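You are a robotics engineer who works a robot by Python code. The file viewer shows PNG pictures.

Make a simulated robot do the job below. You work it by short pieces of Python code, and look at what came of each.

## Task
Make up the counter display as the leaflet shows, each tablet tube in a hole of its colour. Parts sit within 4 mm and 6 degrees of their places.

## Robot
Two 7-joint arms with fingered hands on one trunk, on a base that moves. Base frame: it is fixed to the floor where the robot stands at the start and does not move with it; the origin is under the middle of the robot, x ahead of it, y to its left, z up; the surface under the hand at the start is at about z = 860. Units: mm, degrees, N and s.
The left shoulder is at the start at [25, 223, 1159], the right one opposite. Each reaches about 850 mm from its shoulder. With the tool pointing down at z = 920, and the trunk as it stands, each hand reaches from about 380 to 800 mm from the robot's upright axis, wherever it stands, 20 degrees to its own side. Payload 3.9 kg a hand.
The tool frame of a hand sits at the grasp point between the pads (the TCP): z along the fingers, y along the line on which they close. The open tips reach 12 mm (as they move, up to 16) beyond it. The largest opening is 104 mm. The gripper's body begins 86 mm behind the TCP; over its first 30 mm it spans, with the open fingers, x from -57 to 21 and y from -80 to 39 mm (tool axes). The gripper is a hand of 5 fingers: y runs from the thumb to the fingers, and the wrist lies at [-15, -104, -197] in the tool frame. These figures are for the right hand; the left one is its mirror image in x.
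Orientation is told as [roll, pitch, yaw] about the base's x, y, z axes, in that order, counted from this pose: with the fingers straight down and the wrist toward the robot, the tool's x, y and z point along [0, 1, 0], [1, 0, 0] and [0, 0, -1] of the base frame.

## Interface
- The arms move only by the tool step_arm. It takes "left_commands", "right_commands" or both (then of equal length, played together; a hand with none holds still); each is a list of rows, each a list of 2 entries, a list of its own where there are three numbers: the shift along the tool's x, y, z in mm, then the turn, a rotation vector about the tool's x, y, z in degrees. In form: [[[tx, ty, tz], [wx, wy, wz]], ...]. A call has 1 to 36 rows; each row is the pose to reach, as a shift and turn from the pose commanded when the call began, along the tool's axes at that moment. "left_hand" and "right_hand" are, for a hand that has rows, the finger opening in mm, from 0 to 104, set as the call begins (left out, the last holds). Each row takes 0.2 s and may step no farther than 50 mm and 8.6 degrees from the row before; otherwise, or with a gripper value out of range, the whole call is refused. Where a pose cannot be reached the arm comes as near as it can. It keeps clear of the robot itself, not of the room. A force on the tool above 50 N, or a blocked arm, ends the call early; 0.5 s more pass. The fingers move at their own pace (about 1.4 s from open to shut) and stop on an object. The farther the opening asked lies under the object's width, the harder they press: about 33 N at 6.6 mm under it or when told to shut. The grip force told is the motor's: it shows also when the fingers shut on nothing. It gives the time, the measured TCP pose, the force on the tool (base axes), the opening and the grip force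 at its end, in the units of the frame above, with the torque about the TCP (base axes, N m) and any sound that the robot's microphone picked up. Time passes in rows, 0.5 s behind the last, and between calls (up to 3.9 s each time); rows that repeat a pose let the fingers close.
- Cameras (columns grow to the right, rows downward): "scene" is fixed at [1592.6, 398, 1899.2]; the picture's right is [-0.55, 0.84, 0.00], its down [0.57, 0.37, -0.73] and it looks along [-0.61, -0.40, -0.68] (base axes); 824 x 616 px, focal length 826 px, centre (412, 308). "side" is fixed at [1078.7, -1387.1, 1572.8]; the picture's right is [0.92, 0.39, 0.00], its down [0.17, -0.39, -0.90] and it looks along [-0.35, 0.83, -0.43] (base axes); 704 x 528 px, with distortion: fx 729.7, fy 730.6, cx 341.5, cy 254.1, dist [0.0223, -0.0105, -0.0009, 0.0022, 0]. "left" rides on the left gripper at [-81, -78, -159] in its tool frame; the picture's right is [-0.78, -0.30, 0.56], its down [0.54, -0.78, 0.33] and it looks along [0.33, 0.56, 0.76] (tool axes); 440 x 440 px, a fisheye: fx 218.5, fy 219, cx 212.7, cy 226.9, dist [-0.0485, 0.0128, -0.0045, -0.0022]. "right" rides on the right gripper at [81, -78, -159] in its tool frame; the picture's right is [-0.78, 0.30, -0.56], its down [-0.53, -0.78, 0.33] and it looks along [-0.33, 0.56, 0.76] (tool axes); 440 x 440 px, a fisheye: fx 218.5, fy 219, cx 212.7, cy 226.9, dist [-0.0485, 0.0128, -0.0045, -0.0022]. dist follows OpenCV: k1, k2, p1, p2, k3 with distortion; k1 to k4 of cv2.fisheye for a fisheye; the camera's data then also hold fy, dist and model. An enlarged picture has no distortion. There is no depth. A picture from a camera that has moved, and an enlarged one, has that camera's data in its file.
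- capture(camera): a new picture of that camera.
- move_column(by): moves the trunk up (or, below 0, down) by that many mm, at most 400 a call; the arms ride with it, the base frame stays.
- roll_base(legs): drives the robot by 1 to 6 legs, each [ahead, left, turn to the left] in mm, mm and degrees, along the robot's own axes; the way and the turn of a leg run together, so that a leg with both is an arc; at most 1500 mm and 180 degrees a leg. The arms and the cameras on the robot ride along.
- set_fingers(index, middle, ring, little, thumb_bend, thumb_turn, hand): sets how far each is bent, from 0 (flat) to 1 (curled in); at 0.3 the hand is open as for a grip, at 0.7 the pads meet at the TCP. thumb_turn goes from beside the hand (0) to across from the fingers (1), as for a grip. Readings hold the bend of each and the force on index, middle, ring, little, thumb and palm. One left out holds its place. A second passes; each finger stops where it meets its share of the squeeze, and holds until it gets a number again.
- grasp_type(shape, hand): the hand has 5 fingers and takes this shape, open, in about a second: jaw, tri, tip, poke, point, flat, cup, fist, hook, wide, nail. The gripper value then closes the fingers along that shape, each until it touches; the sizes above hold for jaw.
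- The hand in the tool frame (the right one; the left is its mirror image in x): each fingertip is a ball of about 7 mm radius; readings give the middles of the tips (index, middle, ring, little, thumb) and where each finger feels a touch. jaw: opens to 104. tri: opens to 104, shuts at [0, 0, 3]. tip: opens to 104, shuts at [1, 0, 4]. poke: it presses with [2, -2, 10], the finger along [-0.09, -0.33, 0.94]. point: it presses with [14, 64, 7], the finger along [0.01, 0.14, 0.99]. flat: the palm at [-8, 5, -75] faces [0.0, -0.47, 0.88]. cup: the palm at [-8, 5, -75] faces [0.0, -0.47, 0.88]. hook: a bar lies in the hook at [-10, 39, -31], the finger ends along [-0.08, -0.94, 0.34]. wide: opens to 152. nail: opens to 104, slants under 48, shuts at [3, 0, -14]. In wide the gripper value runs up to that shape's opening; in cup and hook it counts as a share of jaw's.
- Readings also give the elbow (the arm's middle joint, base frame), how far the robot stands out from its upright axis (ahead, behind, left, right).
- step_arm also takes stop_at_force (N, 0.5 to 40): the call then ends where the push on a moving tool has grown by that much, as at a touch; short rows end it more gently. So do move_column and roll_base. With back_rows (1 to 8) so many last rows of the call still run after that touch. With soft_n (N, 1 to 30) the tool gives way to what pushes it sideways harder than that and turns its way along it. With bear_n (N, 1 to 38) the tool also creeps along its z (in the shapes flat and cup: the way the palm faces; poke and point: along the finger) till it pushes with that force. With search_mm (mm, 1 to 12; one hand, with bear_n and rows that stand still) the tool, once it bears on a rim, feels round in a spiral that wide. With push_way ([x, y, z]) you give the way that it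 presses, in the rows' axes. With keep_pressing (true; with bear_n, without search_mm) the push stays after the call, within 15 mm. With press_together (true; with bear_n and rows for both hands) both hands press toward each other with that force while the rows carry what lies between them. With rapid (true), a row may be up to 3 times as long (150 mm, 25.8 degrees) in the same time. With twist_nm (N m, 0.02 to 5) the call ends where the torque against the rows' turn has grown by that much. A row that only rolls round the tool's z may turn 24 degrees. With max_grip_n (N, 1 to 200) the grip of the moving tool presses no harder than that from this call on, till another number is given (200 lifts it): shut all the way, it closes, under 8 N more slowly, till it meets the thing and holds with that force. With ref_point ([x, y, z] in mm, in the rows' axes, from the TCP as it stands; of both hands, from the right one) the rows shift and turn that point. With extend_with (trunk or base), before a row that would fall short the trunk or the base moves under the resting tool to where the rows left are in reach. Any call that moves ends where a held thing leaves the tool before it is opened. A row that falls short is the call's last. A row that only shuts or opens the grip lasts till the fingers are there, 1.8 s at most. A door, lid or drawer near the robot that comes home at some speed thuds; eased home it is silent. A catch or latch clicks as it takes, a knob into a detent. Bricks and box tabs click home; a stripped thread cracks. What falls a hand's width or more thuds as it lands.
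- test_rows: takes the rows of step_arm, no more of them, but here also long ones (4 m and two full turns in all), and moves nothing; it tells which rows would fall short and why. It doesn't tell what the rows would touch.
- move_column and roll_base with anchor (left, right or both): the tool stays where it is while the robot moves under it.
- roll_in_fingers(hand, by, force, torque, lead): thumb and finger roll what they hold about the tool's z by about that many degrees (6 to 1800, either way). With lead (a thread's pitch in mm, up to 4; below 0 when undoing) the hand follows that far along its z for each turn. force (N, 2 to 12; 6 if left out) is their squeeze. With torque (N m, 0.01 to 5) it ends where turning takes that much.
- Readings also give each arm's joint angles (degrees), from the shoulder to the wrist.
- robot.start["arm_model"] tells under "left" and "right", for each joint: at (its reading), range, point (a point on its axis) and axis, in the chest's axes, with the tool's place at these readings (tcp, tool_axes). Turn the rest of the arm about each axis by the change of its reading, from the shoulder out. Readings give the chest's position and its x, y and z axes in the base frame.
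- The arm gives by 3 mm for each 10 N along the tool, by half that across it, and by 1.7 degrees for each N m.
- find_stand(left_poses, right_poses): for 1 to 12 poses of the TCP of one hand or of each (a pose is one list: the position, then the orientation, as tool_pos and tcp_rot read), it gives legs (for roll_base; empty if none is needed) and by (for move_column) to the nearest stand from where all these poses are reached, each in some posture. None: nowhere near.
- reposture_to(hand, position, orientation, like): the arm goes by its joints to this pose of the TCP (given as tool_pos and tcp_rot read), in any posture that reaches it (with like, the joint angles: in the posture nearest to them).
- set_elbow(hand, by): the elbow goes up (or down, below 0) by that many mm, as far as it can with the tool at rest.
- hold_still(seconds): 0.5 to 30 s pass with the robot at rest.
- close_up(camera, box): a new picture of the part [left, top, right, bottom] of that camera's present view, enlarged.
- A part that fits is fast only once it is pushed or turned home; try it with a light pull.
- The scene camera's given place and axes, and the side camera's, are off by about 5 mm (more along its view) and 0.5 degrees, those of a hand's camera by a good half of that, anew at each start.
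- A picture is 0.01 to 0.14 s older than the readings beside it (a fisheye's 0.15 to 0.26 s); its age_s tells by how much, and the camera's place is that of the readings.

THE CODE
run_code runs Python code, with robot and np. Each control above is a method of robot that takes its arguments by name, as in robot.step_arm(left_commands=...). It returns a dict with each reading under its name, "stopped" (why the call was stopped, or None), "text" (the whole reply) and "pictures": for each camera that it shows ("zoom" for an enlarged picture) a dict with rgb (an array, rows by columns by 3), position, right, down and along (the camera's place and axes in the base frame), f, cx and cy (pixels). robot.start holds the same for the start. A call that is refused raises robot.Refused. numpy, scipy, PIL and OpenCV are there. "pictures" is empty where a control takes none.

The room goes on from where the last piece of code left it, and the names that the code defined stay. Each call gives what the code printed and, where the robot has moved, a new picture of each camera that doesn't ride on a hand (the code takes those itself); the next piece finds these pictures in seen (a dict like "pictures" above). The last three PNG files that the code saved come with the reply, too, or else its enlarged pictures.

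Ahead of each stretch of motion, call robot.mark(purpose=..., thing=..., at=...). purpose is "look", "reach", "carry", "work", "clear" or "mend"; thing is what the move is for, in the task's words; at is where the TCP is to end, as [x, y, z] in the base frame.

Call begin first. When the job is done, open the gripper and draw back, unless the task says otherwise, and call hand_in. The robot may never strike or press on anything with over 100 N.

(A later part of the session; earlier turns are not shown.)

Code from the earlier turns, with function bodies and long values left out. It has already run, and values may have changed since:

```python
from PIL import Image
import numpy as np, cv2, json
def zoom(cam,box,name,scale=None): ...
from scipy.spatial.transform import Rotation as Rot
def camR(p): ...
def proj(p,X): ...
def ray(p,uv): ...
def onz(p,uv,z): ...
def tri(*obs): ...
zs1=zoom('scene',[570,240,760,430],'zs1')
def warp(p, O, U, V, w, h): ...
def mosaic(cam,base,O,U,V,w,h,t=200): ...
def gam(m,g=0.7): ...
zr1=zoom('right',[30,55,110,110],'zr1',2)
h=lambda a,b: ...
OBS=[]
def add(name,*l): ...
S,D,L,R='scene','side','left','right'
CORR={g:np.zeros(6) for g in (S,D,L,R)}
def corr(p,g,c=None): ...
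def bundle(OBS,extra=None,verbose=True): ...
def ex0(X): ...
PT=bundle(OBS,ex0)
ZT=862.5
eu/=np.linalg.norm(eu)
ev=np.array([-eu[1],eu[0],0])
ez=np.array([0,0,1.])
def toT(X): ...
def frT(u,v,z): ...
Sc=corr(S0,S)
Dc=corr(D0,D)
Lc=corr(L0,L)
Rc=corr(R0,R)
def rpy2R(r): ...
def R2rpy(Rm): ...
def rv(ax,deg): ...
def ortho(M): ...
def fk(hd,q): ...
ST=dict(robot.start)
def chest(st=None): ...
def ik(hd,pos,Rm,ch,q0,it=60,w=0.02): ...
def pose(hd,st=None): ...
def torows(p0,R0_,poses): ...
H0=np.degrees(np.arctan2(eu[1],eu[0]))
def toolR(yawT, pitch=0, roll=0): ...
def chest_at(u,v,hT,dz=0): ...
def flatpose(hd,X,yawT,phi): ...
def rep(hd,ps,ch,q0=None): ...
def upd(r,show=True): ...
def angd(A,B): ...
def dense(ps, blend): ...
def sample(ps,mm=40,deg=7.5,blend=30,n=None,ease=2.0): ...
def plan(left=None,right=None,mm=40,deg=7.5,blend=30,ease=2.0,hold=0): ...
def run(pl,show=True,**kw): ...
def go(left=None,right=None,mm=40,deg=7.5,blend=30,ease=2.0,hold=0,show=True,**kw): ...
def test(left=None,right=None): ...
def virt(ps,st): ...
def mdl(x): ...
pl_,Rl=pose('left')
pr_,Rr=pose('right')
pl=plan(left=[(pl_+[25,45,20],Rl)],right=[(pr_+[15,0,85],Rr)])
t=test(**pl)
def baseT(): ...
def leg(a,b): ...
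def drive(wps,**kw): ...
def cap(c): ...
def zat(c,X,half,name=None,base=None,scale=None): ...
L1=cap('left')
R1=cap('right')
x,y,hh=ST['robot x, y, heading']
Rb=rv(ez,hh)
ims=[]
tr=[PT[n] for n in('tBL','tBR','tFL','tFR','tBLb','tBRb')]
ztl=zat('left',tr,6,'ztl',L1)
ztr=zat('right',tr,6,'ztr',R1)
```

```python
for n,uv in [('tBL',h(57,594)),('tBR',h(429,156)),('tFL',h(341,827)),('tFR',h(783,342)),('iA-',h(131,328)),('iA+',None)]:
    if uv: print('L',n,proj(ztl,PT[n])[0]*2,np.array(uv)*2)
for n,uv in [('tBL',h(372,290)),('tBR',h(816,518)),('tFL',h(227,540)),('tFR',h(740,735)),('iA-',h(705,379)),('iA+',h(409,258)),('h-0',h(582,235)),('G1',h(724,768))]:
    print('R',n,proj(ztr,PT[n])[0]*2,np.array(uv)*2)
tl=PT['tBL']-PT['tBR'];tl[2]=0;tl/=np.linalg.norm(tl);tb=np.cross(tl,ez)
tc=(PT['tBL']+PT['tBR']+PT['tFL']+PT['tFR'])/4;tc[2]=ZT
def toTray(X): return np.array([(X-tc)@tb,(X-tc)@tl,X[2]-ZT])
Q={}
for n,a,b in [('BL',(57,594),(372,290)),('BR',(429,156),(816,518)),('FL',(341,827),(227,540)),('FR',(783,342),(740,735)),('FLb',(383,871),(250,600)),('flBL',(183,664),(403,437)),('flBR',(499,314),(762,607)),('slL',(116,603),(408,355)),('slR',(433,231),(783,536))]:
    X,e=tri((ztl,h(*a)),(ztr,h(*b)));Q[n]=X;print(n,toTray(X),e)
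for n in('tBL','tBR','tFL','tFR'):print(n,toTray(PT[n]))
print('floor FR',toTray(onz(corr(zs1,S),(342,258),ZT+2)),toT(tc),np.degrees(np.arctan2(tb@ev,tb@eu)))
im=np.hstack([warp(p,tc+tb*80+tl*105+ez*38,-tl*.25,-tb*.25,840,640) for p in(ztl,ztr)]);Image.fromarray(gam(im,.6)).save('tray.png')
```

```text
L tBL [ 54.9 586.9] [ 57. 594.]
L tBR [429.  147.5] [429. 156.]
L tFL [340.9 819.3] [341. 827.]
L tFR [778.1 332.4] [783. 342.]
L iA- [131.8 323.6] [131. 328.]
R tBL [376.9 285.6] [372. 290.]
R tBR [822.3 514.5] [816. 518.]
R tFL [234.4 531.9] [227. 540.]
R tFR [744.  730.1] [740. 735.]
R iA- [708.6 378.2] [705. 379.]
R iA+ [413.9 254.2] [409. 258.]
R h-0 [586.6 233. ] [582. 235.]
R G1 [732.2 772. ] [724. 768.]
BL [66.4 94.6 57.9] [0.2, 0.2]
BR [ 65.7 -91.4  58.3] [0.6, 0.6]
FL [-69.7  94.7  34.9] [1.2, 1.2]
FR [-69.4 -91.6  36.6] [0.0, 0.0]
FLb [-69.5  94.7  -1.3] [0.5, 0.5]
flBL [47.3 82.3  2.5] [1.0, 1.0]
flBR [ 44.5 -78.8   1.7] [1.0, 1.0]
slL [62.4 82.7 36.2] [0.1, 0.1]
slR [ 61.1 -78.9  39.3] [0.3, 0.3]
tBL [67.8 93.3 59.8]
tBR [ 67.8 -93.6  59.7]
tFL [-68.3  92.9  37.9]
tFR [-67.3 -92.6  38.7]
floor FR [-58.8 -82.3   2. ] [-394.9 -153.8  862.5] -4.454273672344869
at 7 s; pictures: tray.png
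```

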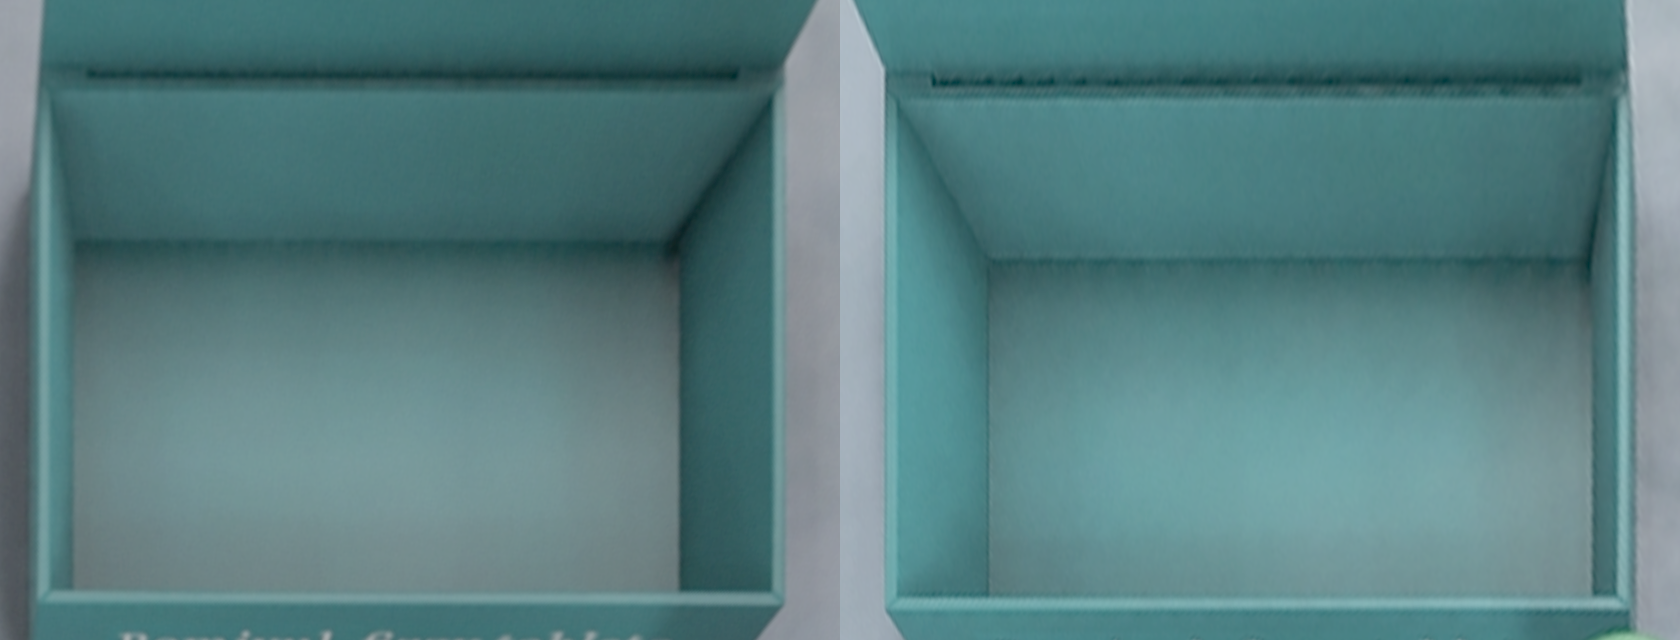

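```python
r=drive([(-680,450,-68),(50,465,-98)])
```

```text
legs [[64.3, 534.2, -46.2], [74.9, 734.8, -30.0]]
t=14.3 stopped=None
 l T[  74.    -7.2 1187.4] rot[   0.1    0.1 -113.3] F[ 0.2 -0.1  0. ] w=103.2 g=0.0 q=[115, 33, -74, 106, 80, -101, 70]
 r T[-324.3   24.3 1193.1] rot[   0.3    0.2 -113.4] F[ 0.  -0.3  0.7] w=103.8 g=0.1 q=[99, 55, -53, 100, -105, 104, -142] 
 
base [ 46.7 457.9 -98.8] want (50, 465, -98) [563.0, 381.0, 453.0, 562.0]
at 14 s; pictures: scene, side
```

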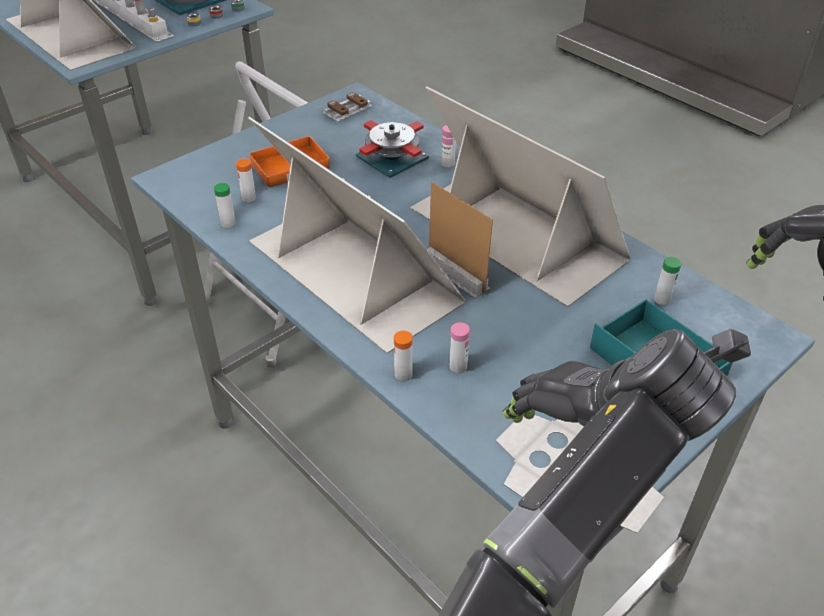

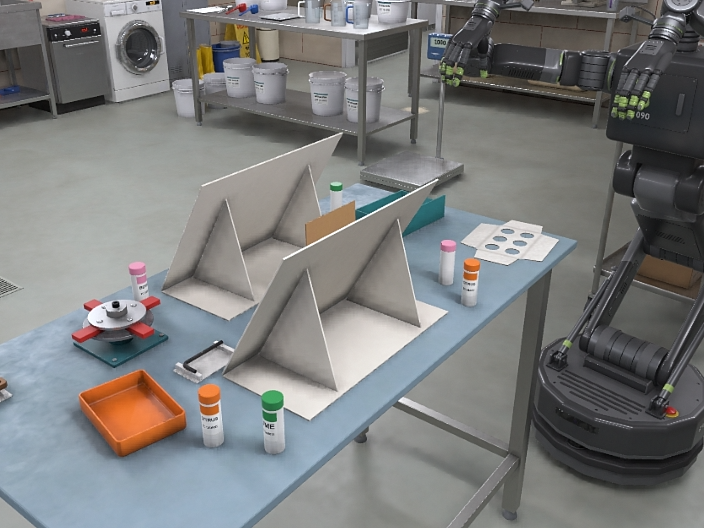

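```python
L2=cap('left');R2=cap('right')
ins=[PT[n] for n in PT if n[0]=='i']
def overlay(p,pts,name,segs=(),scale=2,g=1.0):
    im=cv2.resize(gam(p['rgb'],g),None,fx=scale,fy=scale,interpolation=cv2.INTER_CUBIC)
    for uv in (proj(p,pts)*scale if len(pts) else []): cv2.circle(im,tuple(int(round(v)) for v in uv),3,(255,0,0),1)
    for a,b in segs:
        uv=proj(p,np.linspace(a,b,8))*scale;cv2.polylines(im,[uv.round().astype(np.int32)],False,(255,255,0),1)
    Image.fromarray(im).save(name+'.png')
allp=[PT[n] for n in PT]
zl=zat('left',ins,3,None,L2);zr=zat('right',ins,3,None,R2)
overlay(zl,allp,'a');overlay(zr,allp,'b');overlay(R2,allp,'c')
```

```text
at 14 s; pictures: a.png, b.png, c.png
```

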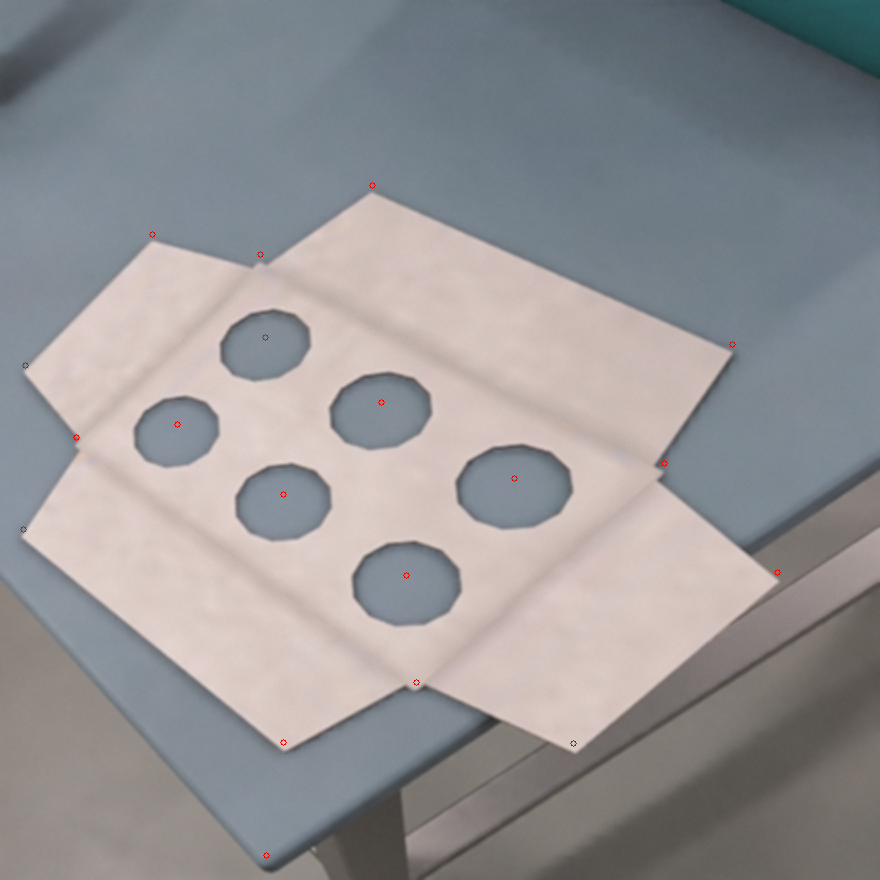

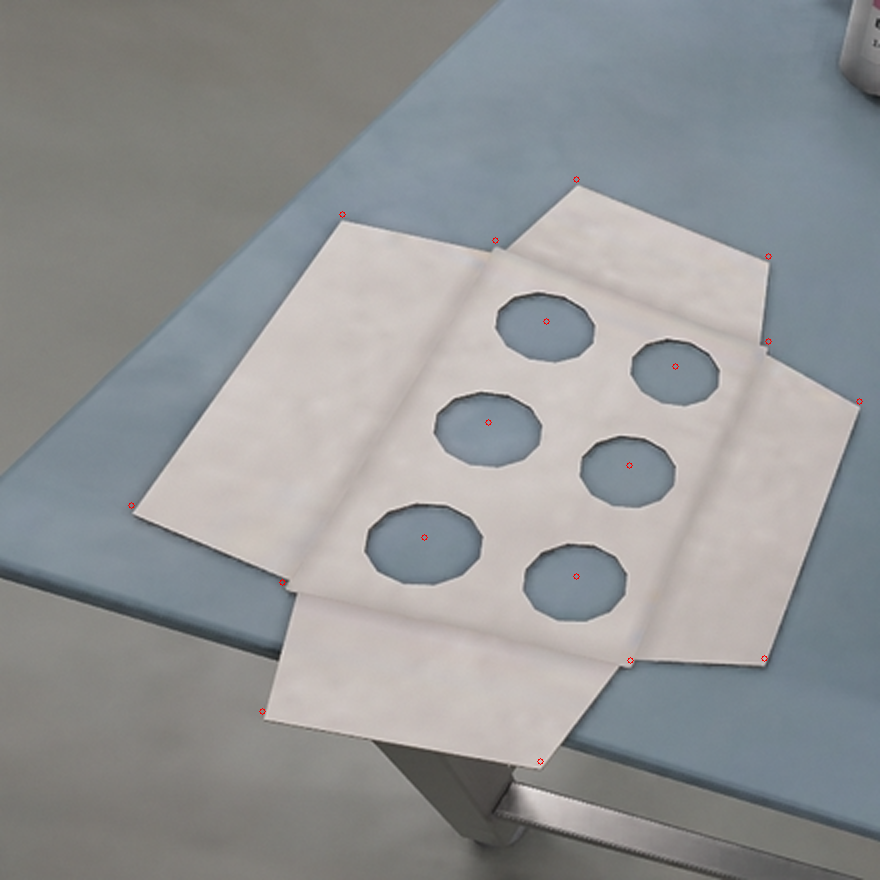

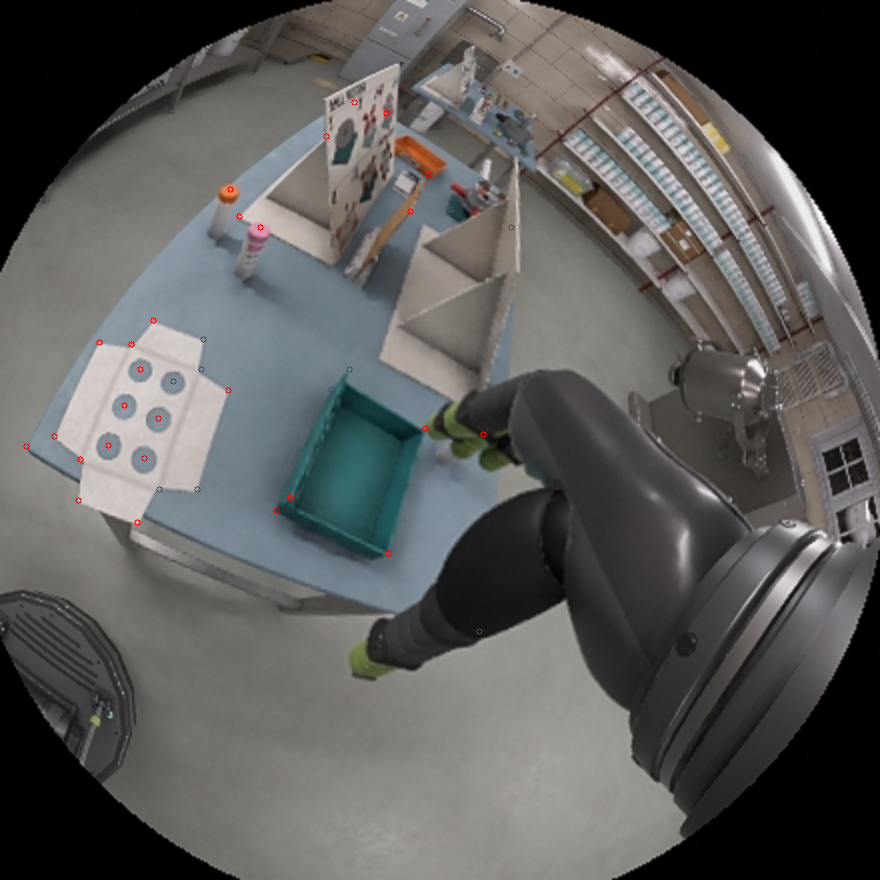

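```python
def uncorr(p,g):
    c=CORR[g];R2_=camR(p);Rm=R2_@Rot.from_rotvec(np.radians(c[3:])).as_matrix().T
    q=dict(p);q['position']=p['position']-Rm@c[:3];q['right'],q['down'],q['along']=Rm.T;return q
uzl,uzr,uztl,uztr=uncorr(zl,L),uncorr(zr,R),uncorr(ztl,L),uncorr(ztr,R)
for n,uv in {'iA-':(371,192),'iA+':(733,352),'iB-':(779,580),'iB+':(575,753),'iC+':(284,751),'iC-':(23,537),'iD+':(25,372),'iD-':(152,241),'h--':(265,345),'h-0':(381,411),'h-+':(514,487),'h+-':(177,432),'h+0':(283,502),'h++':(407,584)}.items(): add(n,(L,uzl,h(*uv)))
for n,uv in {'iC-':(342,221),'iC+':(133,513),'iB+':(264,719),'iB-':(541,768),'iA+':(766,665),'iA-':(860,406),'iD-':(769,262),'iD+':(577,185),'h+-':(545,327),'h+0':(488,429),'h++':(423,544),'h--':(675,372),'h-0':(628,471),'h-+':(575,583)}.items(): add(n,(R,uzr,h(*uv)))
for n,uv in {'tFL':(341,827),'tFR':(783,342),'iA-':(131,328),'iD-':(109,188)}.items(): add(n,(L,uztl,h(*uv)))
for n,uv in {'tFL':(227,540),'tFR':(740,735),'iA-':(705,379),'iA+':(409,258),'h-0':(582,235),'G1':(724,768),'iB-':(279,119),'iB+':(311,26),'iD-':(815,357),'h-+':(468,183),'h++':(481,128)}.items(): add(n,(R,uztr,h(*uv)))
OBS[:]=[o for o in OBS if not(o[0]=='iC+' and o[2] is zr1)]
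PT=bundle(OBS,ex0)
```

```text
scene [4.65, 3.3, -7.23, -0.29, 0.04, 0.18]
side [-0.47, 0.9, -11.1, -0.17, -0.24, -0.14]
left [-1.03, 0.26, -2.02, -0.45, 0.2, -0.25]
right [0.69, 1.99, 2.76, -0.1, -0.11, 0.06]
G1 [395.8 175.8 952. ] [0.2, 1.8, 2.0]
G2 [ 660.4 -660.1  951.9] [0.1, 0.0]
O1 [ 813.  -124.6  951.7] [0.6, 0.2, 0.6]
O2 [ 570.2 -683.1  951.9] [0.1, 0.1]
P1 [746.5 -55.8 951.4] [0.5, 0.1, 1.3, 1.0]
P2 [ 225.4 -396.2  952. ] [0.1, 0.2]
cardL [ 558.7 -107.4 1034.5] [0.2, 0.5, 1.0, 0.9]
cardR [ 519.9 -255.5 1034.3] [0.5, 0.2, 1.3, 0.6]
d++ [892.1 277.1 861.1] [0.6, 0.7]
d+- [869.1 116.8 860.8] [0.1, 0.1, 0.0]
d-+ [787.5 291.3 860.9] [0.1, 0.1]
d-- [765.1 131.1 861.1] [0.8, 1.2, 0.4]
h++ [859.7 252.8 861.1] [0.1, 0.3, 0.4, 0.2, 0.2, 1.0]
h+- [845.3 149.3 861. ] [0.4, 0.2, 0.5, 0.8, 0.6, 0.4]
h+0 [852.5 200.9 861.4] [0.0, 0.3, 0.3, 1.1, 0.4, 0.3]
h-+ [811.9 259.4 861.1] [0.3, 0.3, 0.7, 0.3, 0.1, 0.9]
h-- [797.6 155.8 861.1] [0.1, 0.2, 0.6, 0.9, 0.6, 0.5]
h-0 [804.6 207.7 861.2] [0.4, 0.2, 0.8, 0.5, 0.1, 0.6]
iA+ [741.4 284.  861. ] [0.2, 0.3, 0.5, 0.3, 0.3, 0.8]
iA- [723.1 150.9 861.1] [0.0, 0.3, 0.7, 0.8, 1.0, 0.5, 0.7, 0.4]
iB+ [884.7 322.7 861.2] [0.2, 0.7, 1.1, 0.3, 0.6, 1.4]
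iB- [807.1 333.3 861.1] [0.5, 0.2, 1.0, 0.5, 0.3, 1.5]
iC+ [934.1 257.1 861. ] [0.1, 0.1, 0.3, 0.6, 0.8]
iC- [915.5 124.  860.6] [0.2, 0.5, 1.1, 0.3, 0.8, 0.7]
iD+ [850.2  74.6 860.9] [0.1, 0.2, 0.3, 0.2, 0.7, 0.9]
iD- [772.9  85.2 861.3] [0.5, 0.5, 1.3, 0.6, 0.8, 1.1, 0.4, 0.3]
rot [ 332.1 -479.6  870.6] [0.5, 0.5]
st2L [ 786.1 -176.3  862.9] [0.9, 0.9, 0.4]
st2R [ 681.1 -585.4  862.8] [0.1, 0.2]
tBL [643.  291.9 919.3] [0.1, 0.1]
tBLb [642.9 291.7 859.5] [1.1, 1.1]
tBR [582.1 113.9 919.8] [0.5, 0.5]
tBRb [582.4 113.7 860.7] [0.0, 0.0]
tFL [512.8 336.1 897.3] [0.3, 0.4, 1.0, 1.2]
tFR [452.7 159.  898.2] [0.4, 1.0, 0.6, 0.5]
tabFL [972.1 275.6 857.9] [0.7, 0.4, 0.3, 0.7]
tabNL [345.3 438.  858.7] [1.2, 0.2]
at 14 s; pictures: none, as the robot has not moved
```

```python
ZT=859.0
ic=np.mean([PT[n] for n in['h++','h+-','h+0','h-+','h--','h-0']],0)
ia=PT['h++']+PT['h-+']-PT['h+-']-PT['h--'];ia[2]=0;ia/=np.linalg.norm(ia);ib=np.cross(ia,ez)
print(toT(ic),toT(PT['tabFL']),toT(PT['tabNL']))
robot.mark(purpose='reach',thing='insert of the counter display',at=frT(-60,215,900).tolist())
for hd in('left','right'):
    upd(robot.grasp_type(shape='flat',hand=hd),False);print(hd,ST[hd+'_fingertips'],ST[hd+'_bend'])
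for yw,ph in[(-85,20),(-92,20),(-92,28)]:
    print(yw,ph)
    test(left=[flatpose('left',frT(-70,110,880),yw,ph),flatpose('left',frT(-70,30,845),yw,ph),flatpose('left',frT(-66,-25,892),yw,ph)])
```

```text
[-119.9 -100.9  861.2] [  1.1   4.3 857.9] [-646.5    3.5  858.7]
left [[-11.0, 94.7, -21.4], [11.3, 102.7, -15.8], [32.5, 95.1, -21.5], [53.7, 71.3, -30.1], [-46.6, 52.3, -45.4]] [0.0, 0.03, 0.03, 0.07, 0.34, 0.2]
right [[11.3, 94.4, -22.0], [-10.7, 102.5, -15.5], [-31.4, 95.1, -20.9], [-53.1, 71.8, -29.1], [48.5, 52.0, -45.1]] [0.0, 0.03, 0.02, 0.07, 0.34, 0.12]
-85 20
every row is in reach
left fingertips at the last pose, as now bent (base frame): [[879.0, 281.0, 891.0], [898.0, 265.0, 892.0], [922.0, 269.0, 895.0], [948.0, 289.0, 905.0], [857.0, 326.0, 912.0]]
-92 20
every row is in reach
left fingertips at the last pose, as now bent (base frame): [[881.0, 284.0, 891.0], [898.0, 265.0, 892.0], [923.0, 266.0, 895.0], [950.0, 283.0, 905.0], [864.0, 330.0, 912.0]]
-92 28
every row is in reach
left fingertips at the last pose, as now bent (base frame): [[881.0, 283.0, 893.0], [898.0, 265.0, 892.0], [922.0, 266.0, 896.0], [950.0, 281.0, 909.0], [863.0, 327.0, 919.0]]
at 16 s; pictures: scene, side
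```

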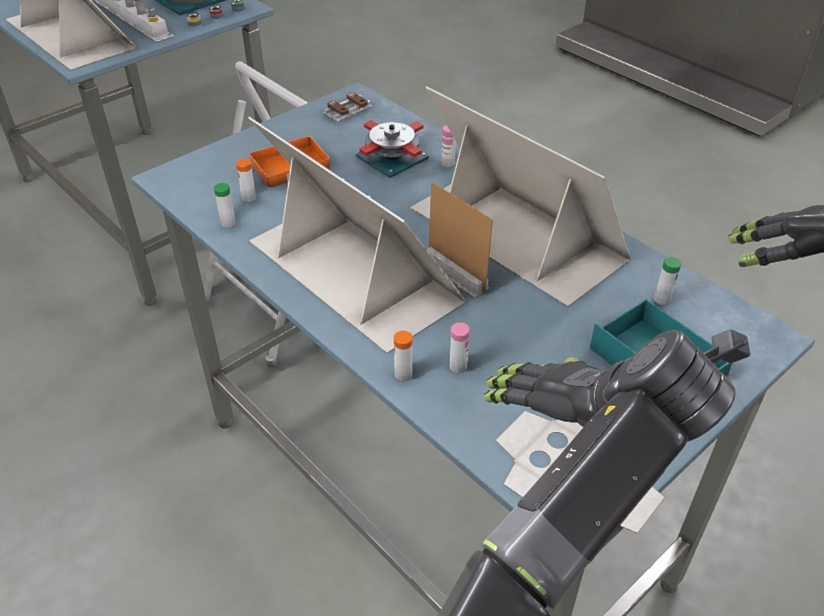

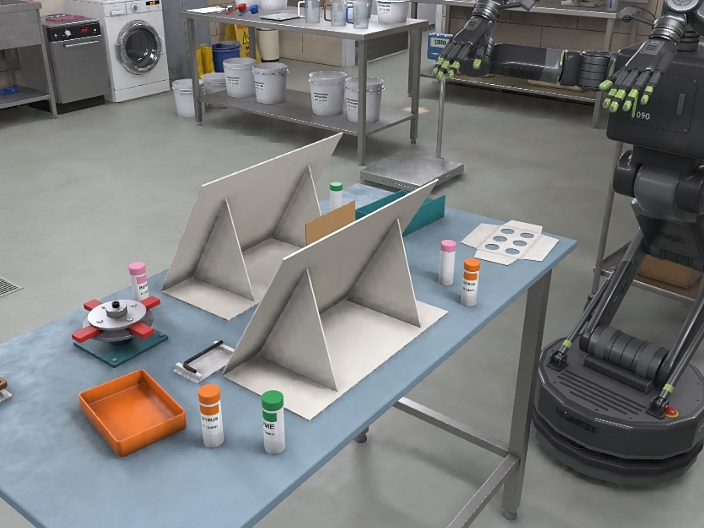

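```python
TIPF={'right':np.array([-10.7,102.5,-15.5]),'left':np.array([11.3,102.7,-15.8])}
def flatpose(hd,X,yawT,phi):
    Rm=toolR(yawT,35-phi);return X-Rm@TIPF[hd],Rm
ch=chest()
tgt=flatpose('right',frT(-135,-115,985),0,70)
q1,e,a,_=ik('right',*tgt,ch,[90,12,-80,55,80,-90,-60]);print(q1,e,a)
q0=np.array(ST['right_joint angles'])
for t in np.linspace(0,1,9):
    p,Rq,pts,_=fk('right',q0+(q1-q0)*t);W=lambda X:toT(ch[1]@X+ch[0])
    print('%.2f'%t,'tcp',W(p),'tip',W(p+Rq@TIPF['right']),'cam',W(p+Rq@[81,-78,-159]),'dev %.0f'%np.linalg.norm(np.cross(ch[1]@p+ch[0]-pose('right')[0],(tgt[0]-pose('right')[0])/np.linalg.norm(tgt[0]-pose('right')[0]))))
for yw,ph in[(-88,22),(-92,25)]:
    test(left=[flatpose('left',frT(-70,90,880),yw,ph),flatpose('left',frT(-70,30,845),yw,ph),flatpose('left',frT(-66,-25,892),yw,ph)])
```

```text
[101.3  15.4 -88.3  44.9  94.9 -97.8 -68.6] 3.13928041384408e-13 6.653638892837659e-14
0.00 tcp [-321.8   26.8 1195.6] tip [-347.8  -72.9 1211.2] cam [-230.1   92.  1354.5] dev 4
0.12 tcp [-181.    -8.  1226.3] tip [-191.6 -111.4 1233.1] cam [-210.2   68.5 1403. ] dev 140
0.25 tcp [ -94.3  -29.3 1320.5] tip [ -98.1 -132.8 1309.5] cam [-234.4   24.5 1444.5] dev 266
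0.38 tcp [ -98.1  -86.9 1421.1] tip [ -92.  -184.  1383.7] cam [-286.1  -40.1 1440.2] dev 340
0.50 tcp [-171.  -183.4 1450. ] tip [-146.  -264.  1388.8] cam [-329.6  -97.5 1376.4] dev 364
0.62 tcp [-255.6 -269.  1372.1] tip [-206.5 -327.5 1301.1] cam [-336.3 -116.9 1281.2] dev 344
0.75 tcp [-298.5 -286.8 1224.6] tip [-228.3 -325.5 1158. ] cam [-302.6  -93.2 1203.8] dev 268
0.88 tcp [-281.7 -220.1 1088.6] tip [-197.4 -244.6 1032.4] cam [-248.2  -51.  1179.1] dev 140
1.00 tcp [-227.9 -104.3 1031.1] tip [-135. -115.  985.] cam [-200.5  -23.3 1206.1] dev 0
every row is in reach
left fingertips at the last pose, as now bent (base frame): [[879.0, 280.0, 894.0], [897.0, 262.0, 896.0], [922.0, 266.0, 898.0], [948.0, 285.0, 906.0], [859.0, 327.0, 911.0]]
every row is in reach
left fingertips at the last pose, as now bent (base frame): [[880.0, 281.0, 895.0], [897.0, 262.0, 896.0], [922.0, 264.0, 899.0], [950.0, 281.0, 907.0], [864.0, 329.0, 914.0]]
at 16 s; pictures: scene, side
```

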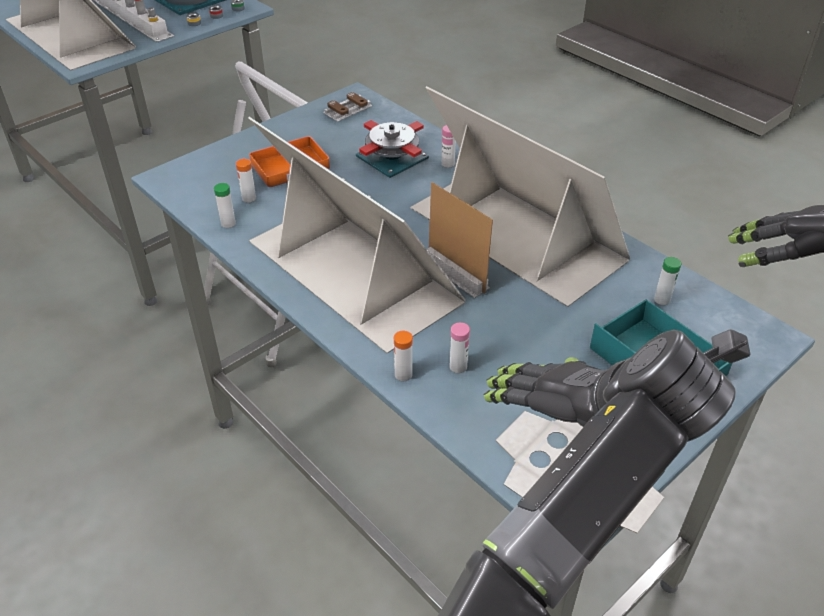

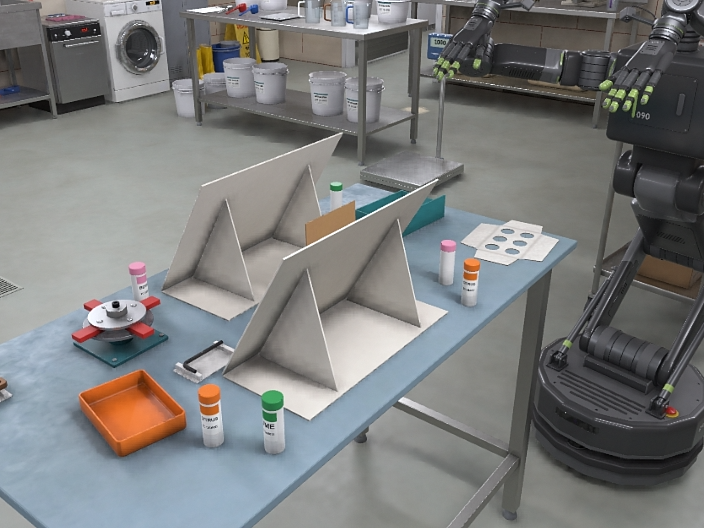

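```python
lh=flatpose('left',frT(-65,80,870),-88,22)
robot.mark(purpose='reach',thing='leg of the insert',at=lh[0].tolist())
r=go(left=[flatpose('left',frT(-35,55,970),-90,26),lh],mm=48,blend=60)
robot.mark(purpose='reach',thing='deck of the insert',at=tgt[0].tolist())
try:
    r=upd(robot.reposture_to(hand='right',position=tgt[0].tolist(),orientation=R2rpy(tgt[1]).tolist(),like=q1.tolist()))
except robot.Refused as e: print('refused',e)
```

```text
t=18.8 stopped=None
 l T[-80.5 176.  831.1] rot[  -0.1  -13.1 -102.6] F[-0.1 -0.5 -0.3] w=0.1 g=0.1 q=[81, -13, -115, 114, 39, -115, 140]
 r T[-324.6   24.5 1193.3] rot[   0.3    0.2 -113.4] F[-0.2 -1.1  0.1] w=0.0 g=0.1 q=[99, 54, -53, 100, -106, 104, -142] 
 
t=25.9 stopped=None
 l T[-80.5 176.  831.4] rot[  -0.2  -13.1 -102.6] F[ 0.3 -0.5  0.4] w=0.1 g=0.1 q=[81, -13, -115, 114, 38, -115, 140]
 r T[-228.  -104.3 1031.1] rot[ -0.1  35.  -14.6] F[0.2 0.2 1. ] w=0.0 g=0.2 q=[101, 16, -86, 47, 94, -99, -67]
at 26 s; pictures: scene, side
```

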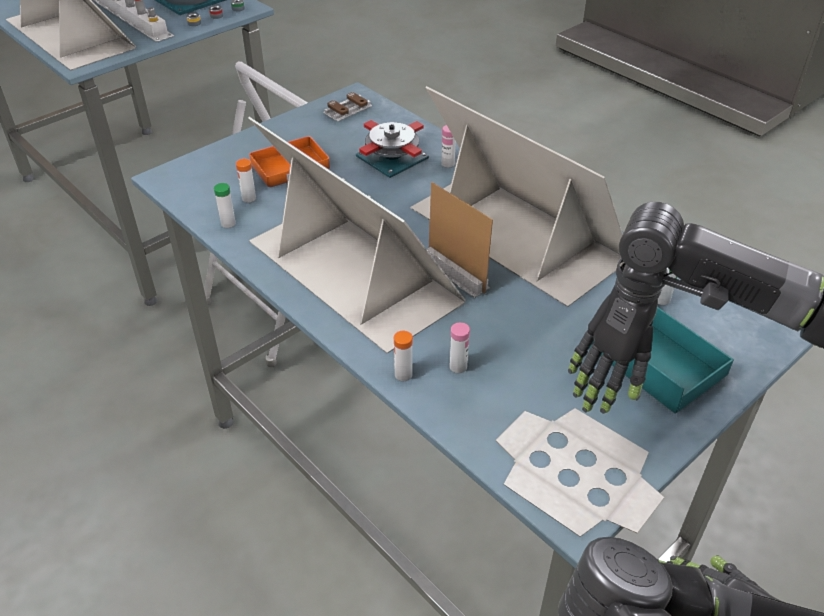

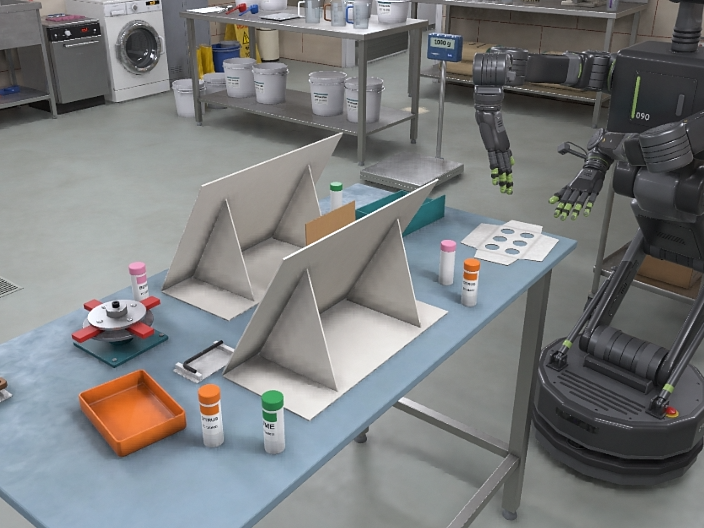

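```python
def tips(hd):
    p,Rm=pose(hd);return np.array(ST[hd+'_fingertips'])@Rm.T+p
def way(hd,d): return (pose(hd)[1].T@np.array(d,float)).round(4).tolist()
Z=[[0,0,0],[0,0,0]]
pp=ic-26*ia;pp[2]=861+7+7
Pp=flatpose('right',pp,6,70)
robot.mark(purpose='reach',thing='deck of the insert',at=(Pp[0]-7*ez).tolist())
r=go(right=[Pp],mm=35)
print(toT(tips('right')[1]),toT(pp))
r=upd(robot.step_arm(right_commands=[Z]*6,bear_n=5,push_way=way('right',-ez),keep_pressing=True))
print([toT(t) for t in tips('right')],ST['right_finger forces'],ST['right_bend'])
print(r['text'])
```

```text
t=27.5 stopped=None
 l T[-80.6 176.1 831.4] rot[  -0.2  -13.1 -102.6] F[ 0.6  0.1 -0.5] w=0.1 g=0.1 q=[80, -13, -115, 114, 38, -115, 140]
 r T[-209.9 -126.1  921. ] rot[ 0.2 35.1 -8.3] F[ 0.7 -0.1  0.1] w=0.0 g=0.0 q=[91, 10, -88, 39, 89, -89, -76] 
 
[-111.3 -125.3  876.8] [-116.8 -126.7  875. ]
t=28.9 stopped=None
 l T[-80.6 176.4 831.4] rot[  -0.2  -13.1 -102.6] F[-0.4 -0.5 -0.2] w=0.1 g=0.1 q=[80, -13, -115, 114, 38, -115, 140]
 r T[-210.4 -125.9  910.8] rot[ 0.1 34.7 -8.4] F[-0.7  0.4  4.1] w=0.0 g=0.1 q=[90, 11, -88, 39, 89, -88, -76] 
 
[array([-123.2, -104.3,  874.6]), array([-111.4, -125.2,  867.3]), array([-113.3, -149.1,  875.4]), array([-121.3, -171.7,  898.3]), array([-141.9,  -78.1,  917.6])] [0.0, 3.6, 0.0, 0.0, 0.0, 0.1] [0.01, 0.0, 0.0, 0.0, 0.7, 0.0]
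time: 28.9
left_tool_pos: [936.5, 462.7, 831.4]
left_tcp_rot: [-0.2, -13.1, -102.6]
left_wrist_force: [-0.4, -0.5, -0.2]
left_mean force: [0.01, -0.02, 0.18]
left_ft_torque: [-0.01, 0.0, -0.02]
left_width: 0.1
left_finger_force: 0.1
left_shape: flat
left_bend: [0.01, 0.0, 0.0, 0.0, 0.7, 0.0]
left_finger forces: [0.0, 0.0, 0.1, 0.1, 0.0, 0.1]
left_fingertips: [[-11.6, 94.1, -20.3], [10.0, 106.1, -20.5], [33.6, 97.9, -23.8], [54.8, 76.5, -37.2], [-40.4, 56.5, -46.6]]
left_joint angles: [80.5, -12.7, -115.2, 113.7, 38.2, -114.8, 139.6]
left_elbow: [1124.8, 348.0, 1085.6]
right_tool_pos: [734.7, 202.9, 910.8]
right_tcp_rot: [0.1, 34.7, -8.4]
right_wrist_force: [-0.7, 0.4, 4.1]
right_mean force: [-0.4, 0.13, 0.94]
right_still pressing with: 5
right_ft_torque: [-0.12, -0.3, -0.01]
right_width: 0.0
right_finger_force: 0.1
right_shape: flat
right_bend: [0.01, 0.0, 0.0, 0.0, 0.7, 0.0]
right_finger forces: [0.0, 3.6, 0.0, 0.0, 0.0, 0.1]
right_fingertips: [[12.1, 93.8, -20.9], [-10.0, 105.7, -20.3], [-33.5, 97.4, -24.5], [-55.1, 75.8, -37.4], [40.2, 56.3, -47.2]]
right_touch: [-, [-9.9, 110.0, -16.4], -, -, -]
right_joint angles: [89.7, 10.6, -88.1, 39.2, 89.2, -87.9, -76.2]
right_elbow: [753.7, 489.3, 1145.5]
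right joints allow a turn about the tool's z of: [190.0, -10.0]
trunk travel left (down, up): [-275.0, 116.0]
robot x, y, heading: [1130.6, 703.1, -113.4]
stands out: [676.0, 380.0, 287.0, 331.0]
chest position: [1137.2, 718.0, 1161.6]
chest axes: [[-0.3947, -0.9174, -0.0498], [0.9186, -0.3953, 0.0011], [-0.0207, -0.0453, 0.9988]]
at 29 s; pictures: scene, side
```

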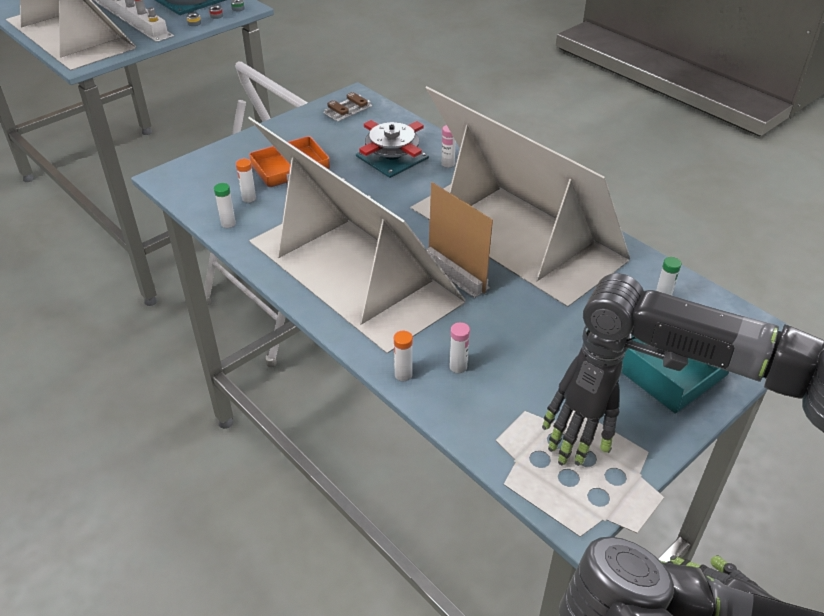

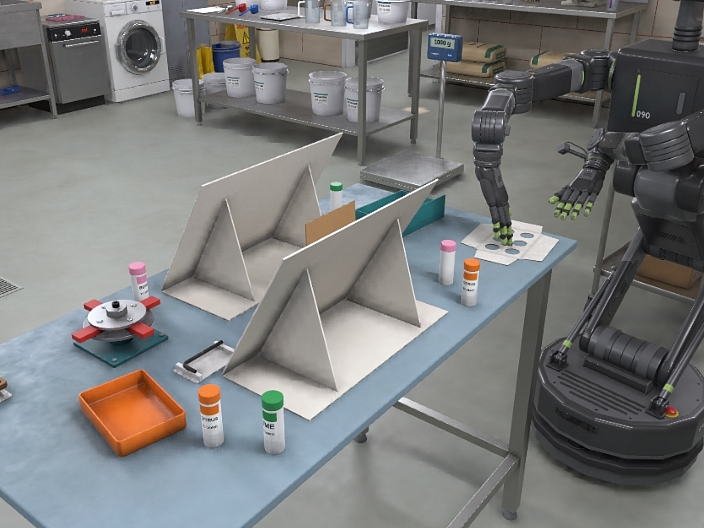

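```python
TIPF={'right':np.array([-10,105.8,-20.4]),'left':np.array([10,106.,-20.5])}
p,Rm=pose('right');d=eu*57+ev*15
robot.mark(purpose='work',thing='insert: slide its legs over the table edge',at=(p+d).tolist())
r=go(right=[(p+d,Rm)],mm=9,bear_n=6,push_way=way('right',-ez),keep_pressing=True)
print([toT(t) for t in tips('right')],ST['right_finger forces'])
def insert_pts(c,a,ang=(0,0,0,0)):
    # c: centre of the upper face, a: long axis; ang for +a,+b,-a,-b legs (print down)
    b=np.cross(a,ez);segs=[];pts=[c+a*i*52+b*j*24 for i in(-1,0,1) for j in(-1,1)]
    for (o,t,D_,w0,w1),th in zip([(a,b,79.3,50,38.8),(b,a,51.3,77.5,66.6),(-a,b,79.3,50,38.8),(-b,a,51.3,77.5,66.6)],ang):
        hg=c-ez*1+o*D_;e=hg+45*(o*np.cos(np.radians(th))+ez*np.sin(np.radians(th)))
        segs+=[(hg+t*w0,e+t*w1),(e+t*w1,e-t*w1),(e-t*w1,hg-t*w0)]
    return pts,segs
c1=ic+d
pts,segs=insert_pts(c1,ia)
box=[s[0] for s in segs]
za=zat('side',box,8);zb=zat('scene',box,8);zc=zat('left',box,4)
overlay(za,pts,'a',segs,1);overlay(zb,pts,'b',segs,1);overlay(zc,pts,'c',segs,2)
```

```text
t=31.3 stopped=None
 l T[-80.4 176.2 831.4] rot[  -0.2  -13.1 -102.6] F[-0.3 -0.5  0.2] w=0.1 g=0.1 q=[80, -13, -115, 114, 38, -115, 140]
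 r T[-152.8 -110.8  911. ] rot[-0.3 34.1 -8.9] F[-0.4 -0.4  3.9] w=0.0 g=0.0 q=[89, 9, -87, 47, 88, -88, -67] 
 
[array([-65.1, -89.8, 875.7]), array([ -52. , -110.1,  868.1]), array([ -55.5, -134.6,  876.8]), array([ -63.9, -157.1,  899.7]), array([-84.2, -63.3, 918.3])] [0.0, 4.5, 0.0, 0.0, 0.0, 0.0]
at 31 s; pictures: scene, side, a.png, b.png, c.png
```

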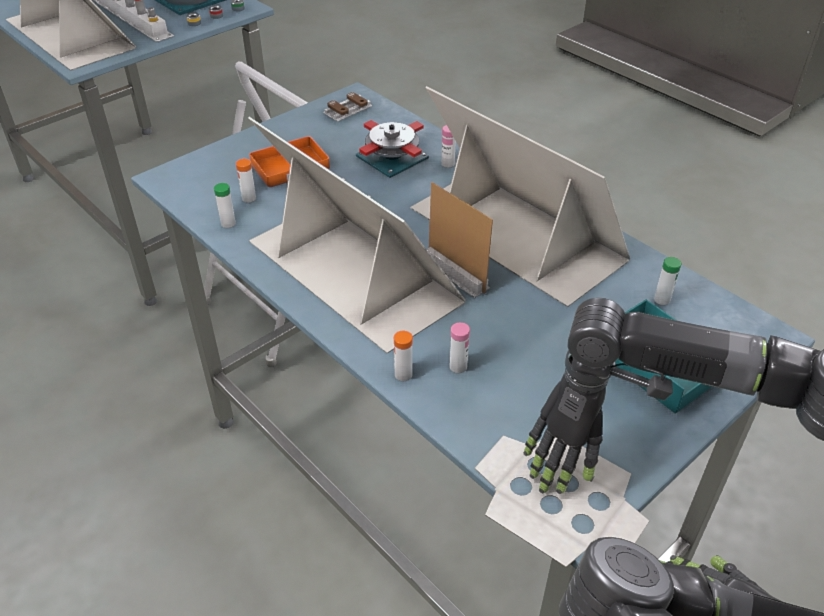

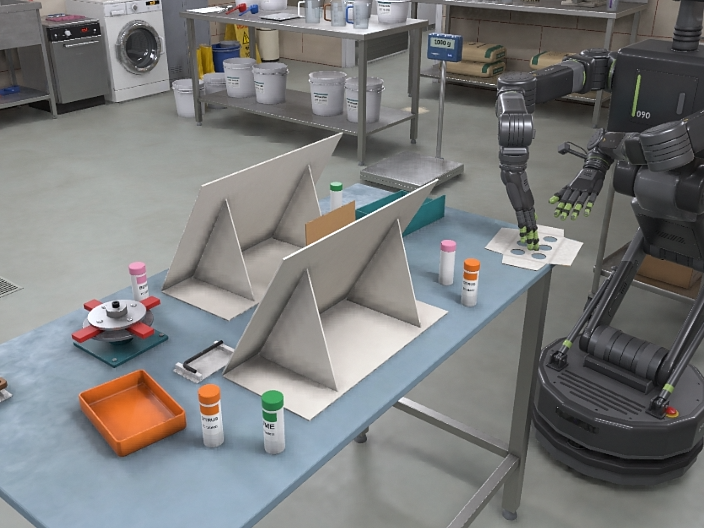

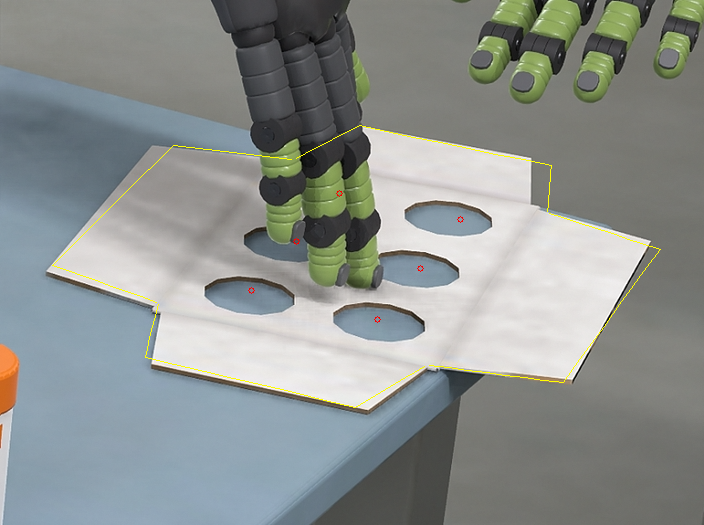

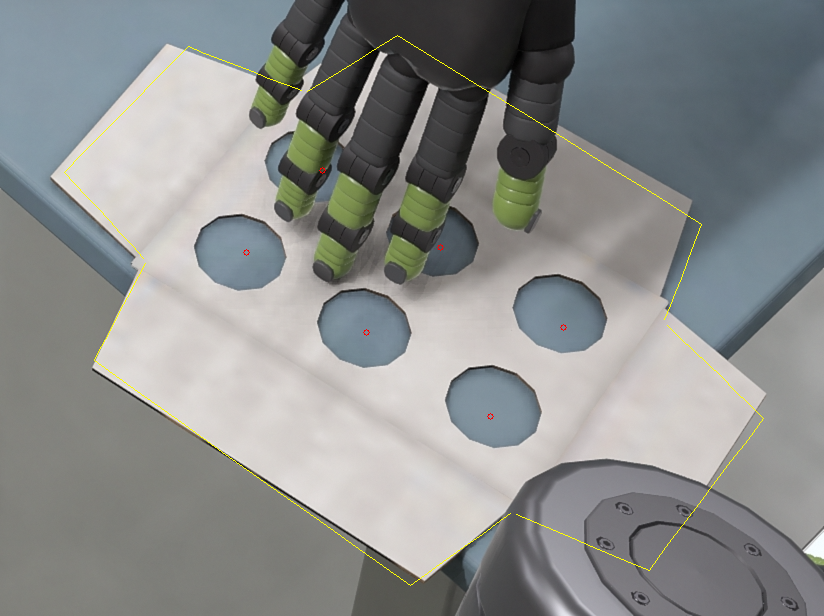

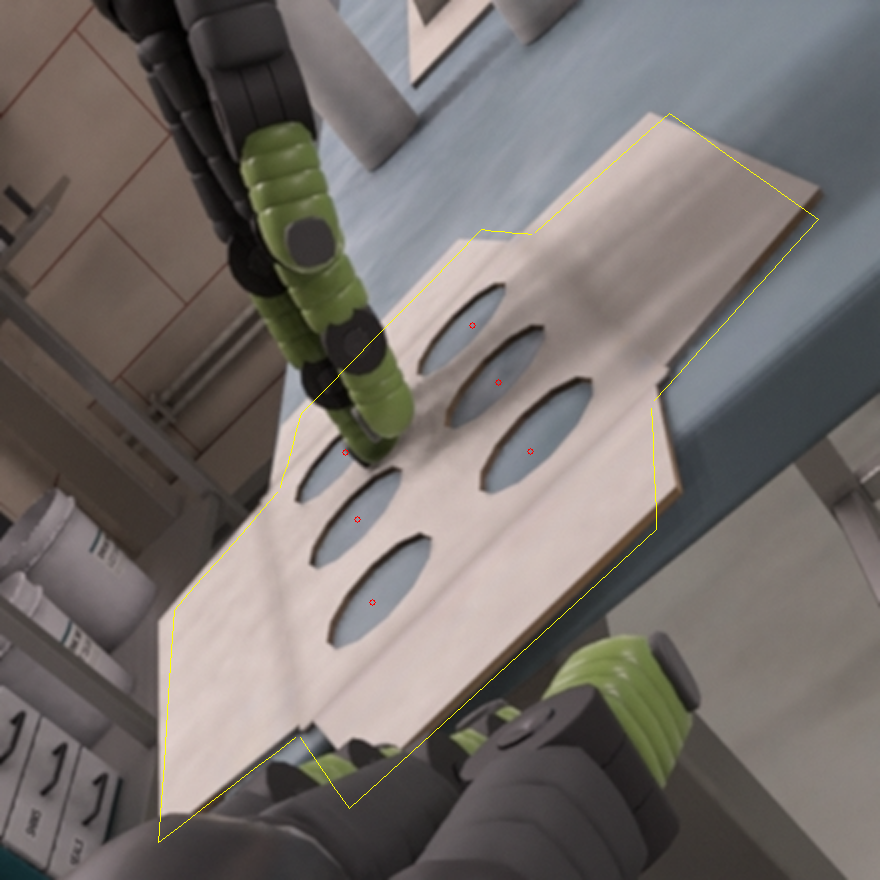

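```python
def fit2d(model,obs):
    M=np.array(model,float);O=np.array(obs)[:,:2];m0=M.mean(0);o0=O.mean(0)
    Hh=(M-m0).T@(O-o0);th=np.arctan2(Hh[0,1]-Hh[1,0],Hh[0,0]+Hh[1,1])
    Rr=np.array([[np.cos(th),-np.sin(th)],[np.sin(th),np.cos(th)]]);c=o0-Rr@m0
    return c,np.array([np.cos(th),np.sin(th),0]),np.linalg.norm(M@Rr.T+c-O,axis=1)
ZD=861.3
# model axes: x = a (long), y = -b
c,a1,e=fit2d([(-52,-24),(0,-24),(52,-24),(52,24)],[onz(zb,uv,ZD) for uv in[(240,252),(364,328),(493,406),(560,313)]])
c1=np.r_[c,ZD];b1=np.cross(a1,ez);angT=lambda v:np.degrees(np.arctan2(v@ev,v@eu))
print(toT(c1),angT(a1),e,'presser',(tips('right')[1]-c1)@a1,(tips('right')[1]-c1)@b1)
def ball(hg,o,th,d=34,r=7.5):
    t=np.radians(th);return hg+d*(o*np.cos(t)+ez*np.sin(t))+r*(o*np.sin(t)-ez*np.cos(t))
hgB=c1-ez+a1*79.3+b1*3
yB=-86
pre=[flatpose('left',hgB+a1*62-ez*14,yB,22),flatpose('left',hgB+a1*36-ez*15,yB,22)]
arc=[flatpose('left',ball(hgB,a1,th),yB,22) for th in range(0,116,5)]
plA=plan(left=pre,mm=25,blend=8)
print(toT(hgB),toT(hgB+a1*36))
t=test(left=pre+arc[::3]+arc[-1:])
```

```text
[-63.7 -88.7 861.3] 99.83837194208401 [0.4 0.2 0.2 0.4] presser -23.040790949168 7.919598121737092
[-74.3 -10.1 860.3] [-80.5  25.4 860.3]
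every row is in reach
left fingertips at the last pose, as now bent (base frame): [[875.0, 289.0, 891.0], [895.0, 273.0, 893.0], [919.0, 277.0, 895.0], [945.0, 297.0, 903.0], [855.0, 336.0, 908.0]]
at 31 s; pictures: scene, side
```

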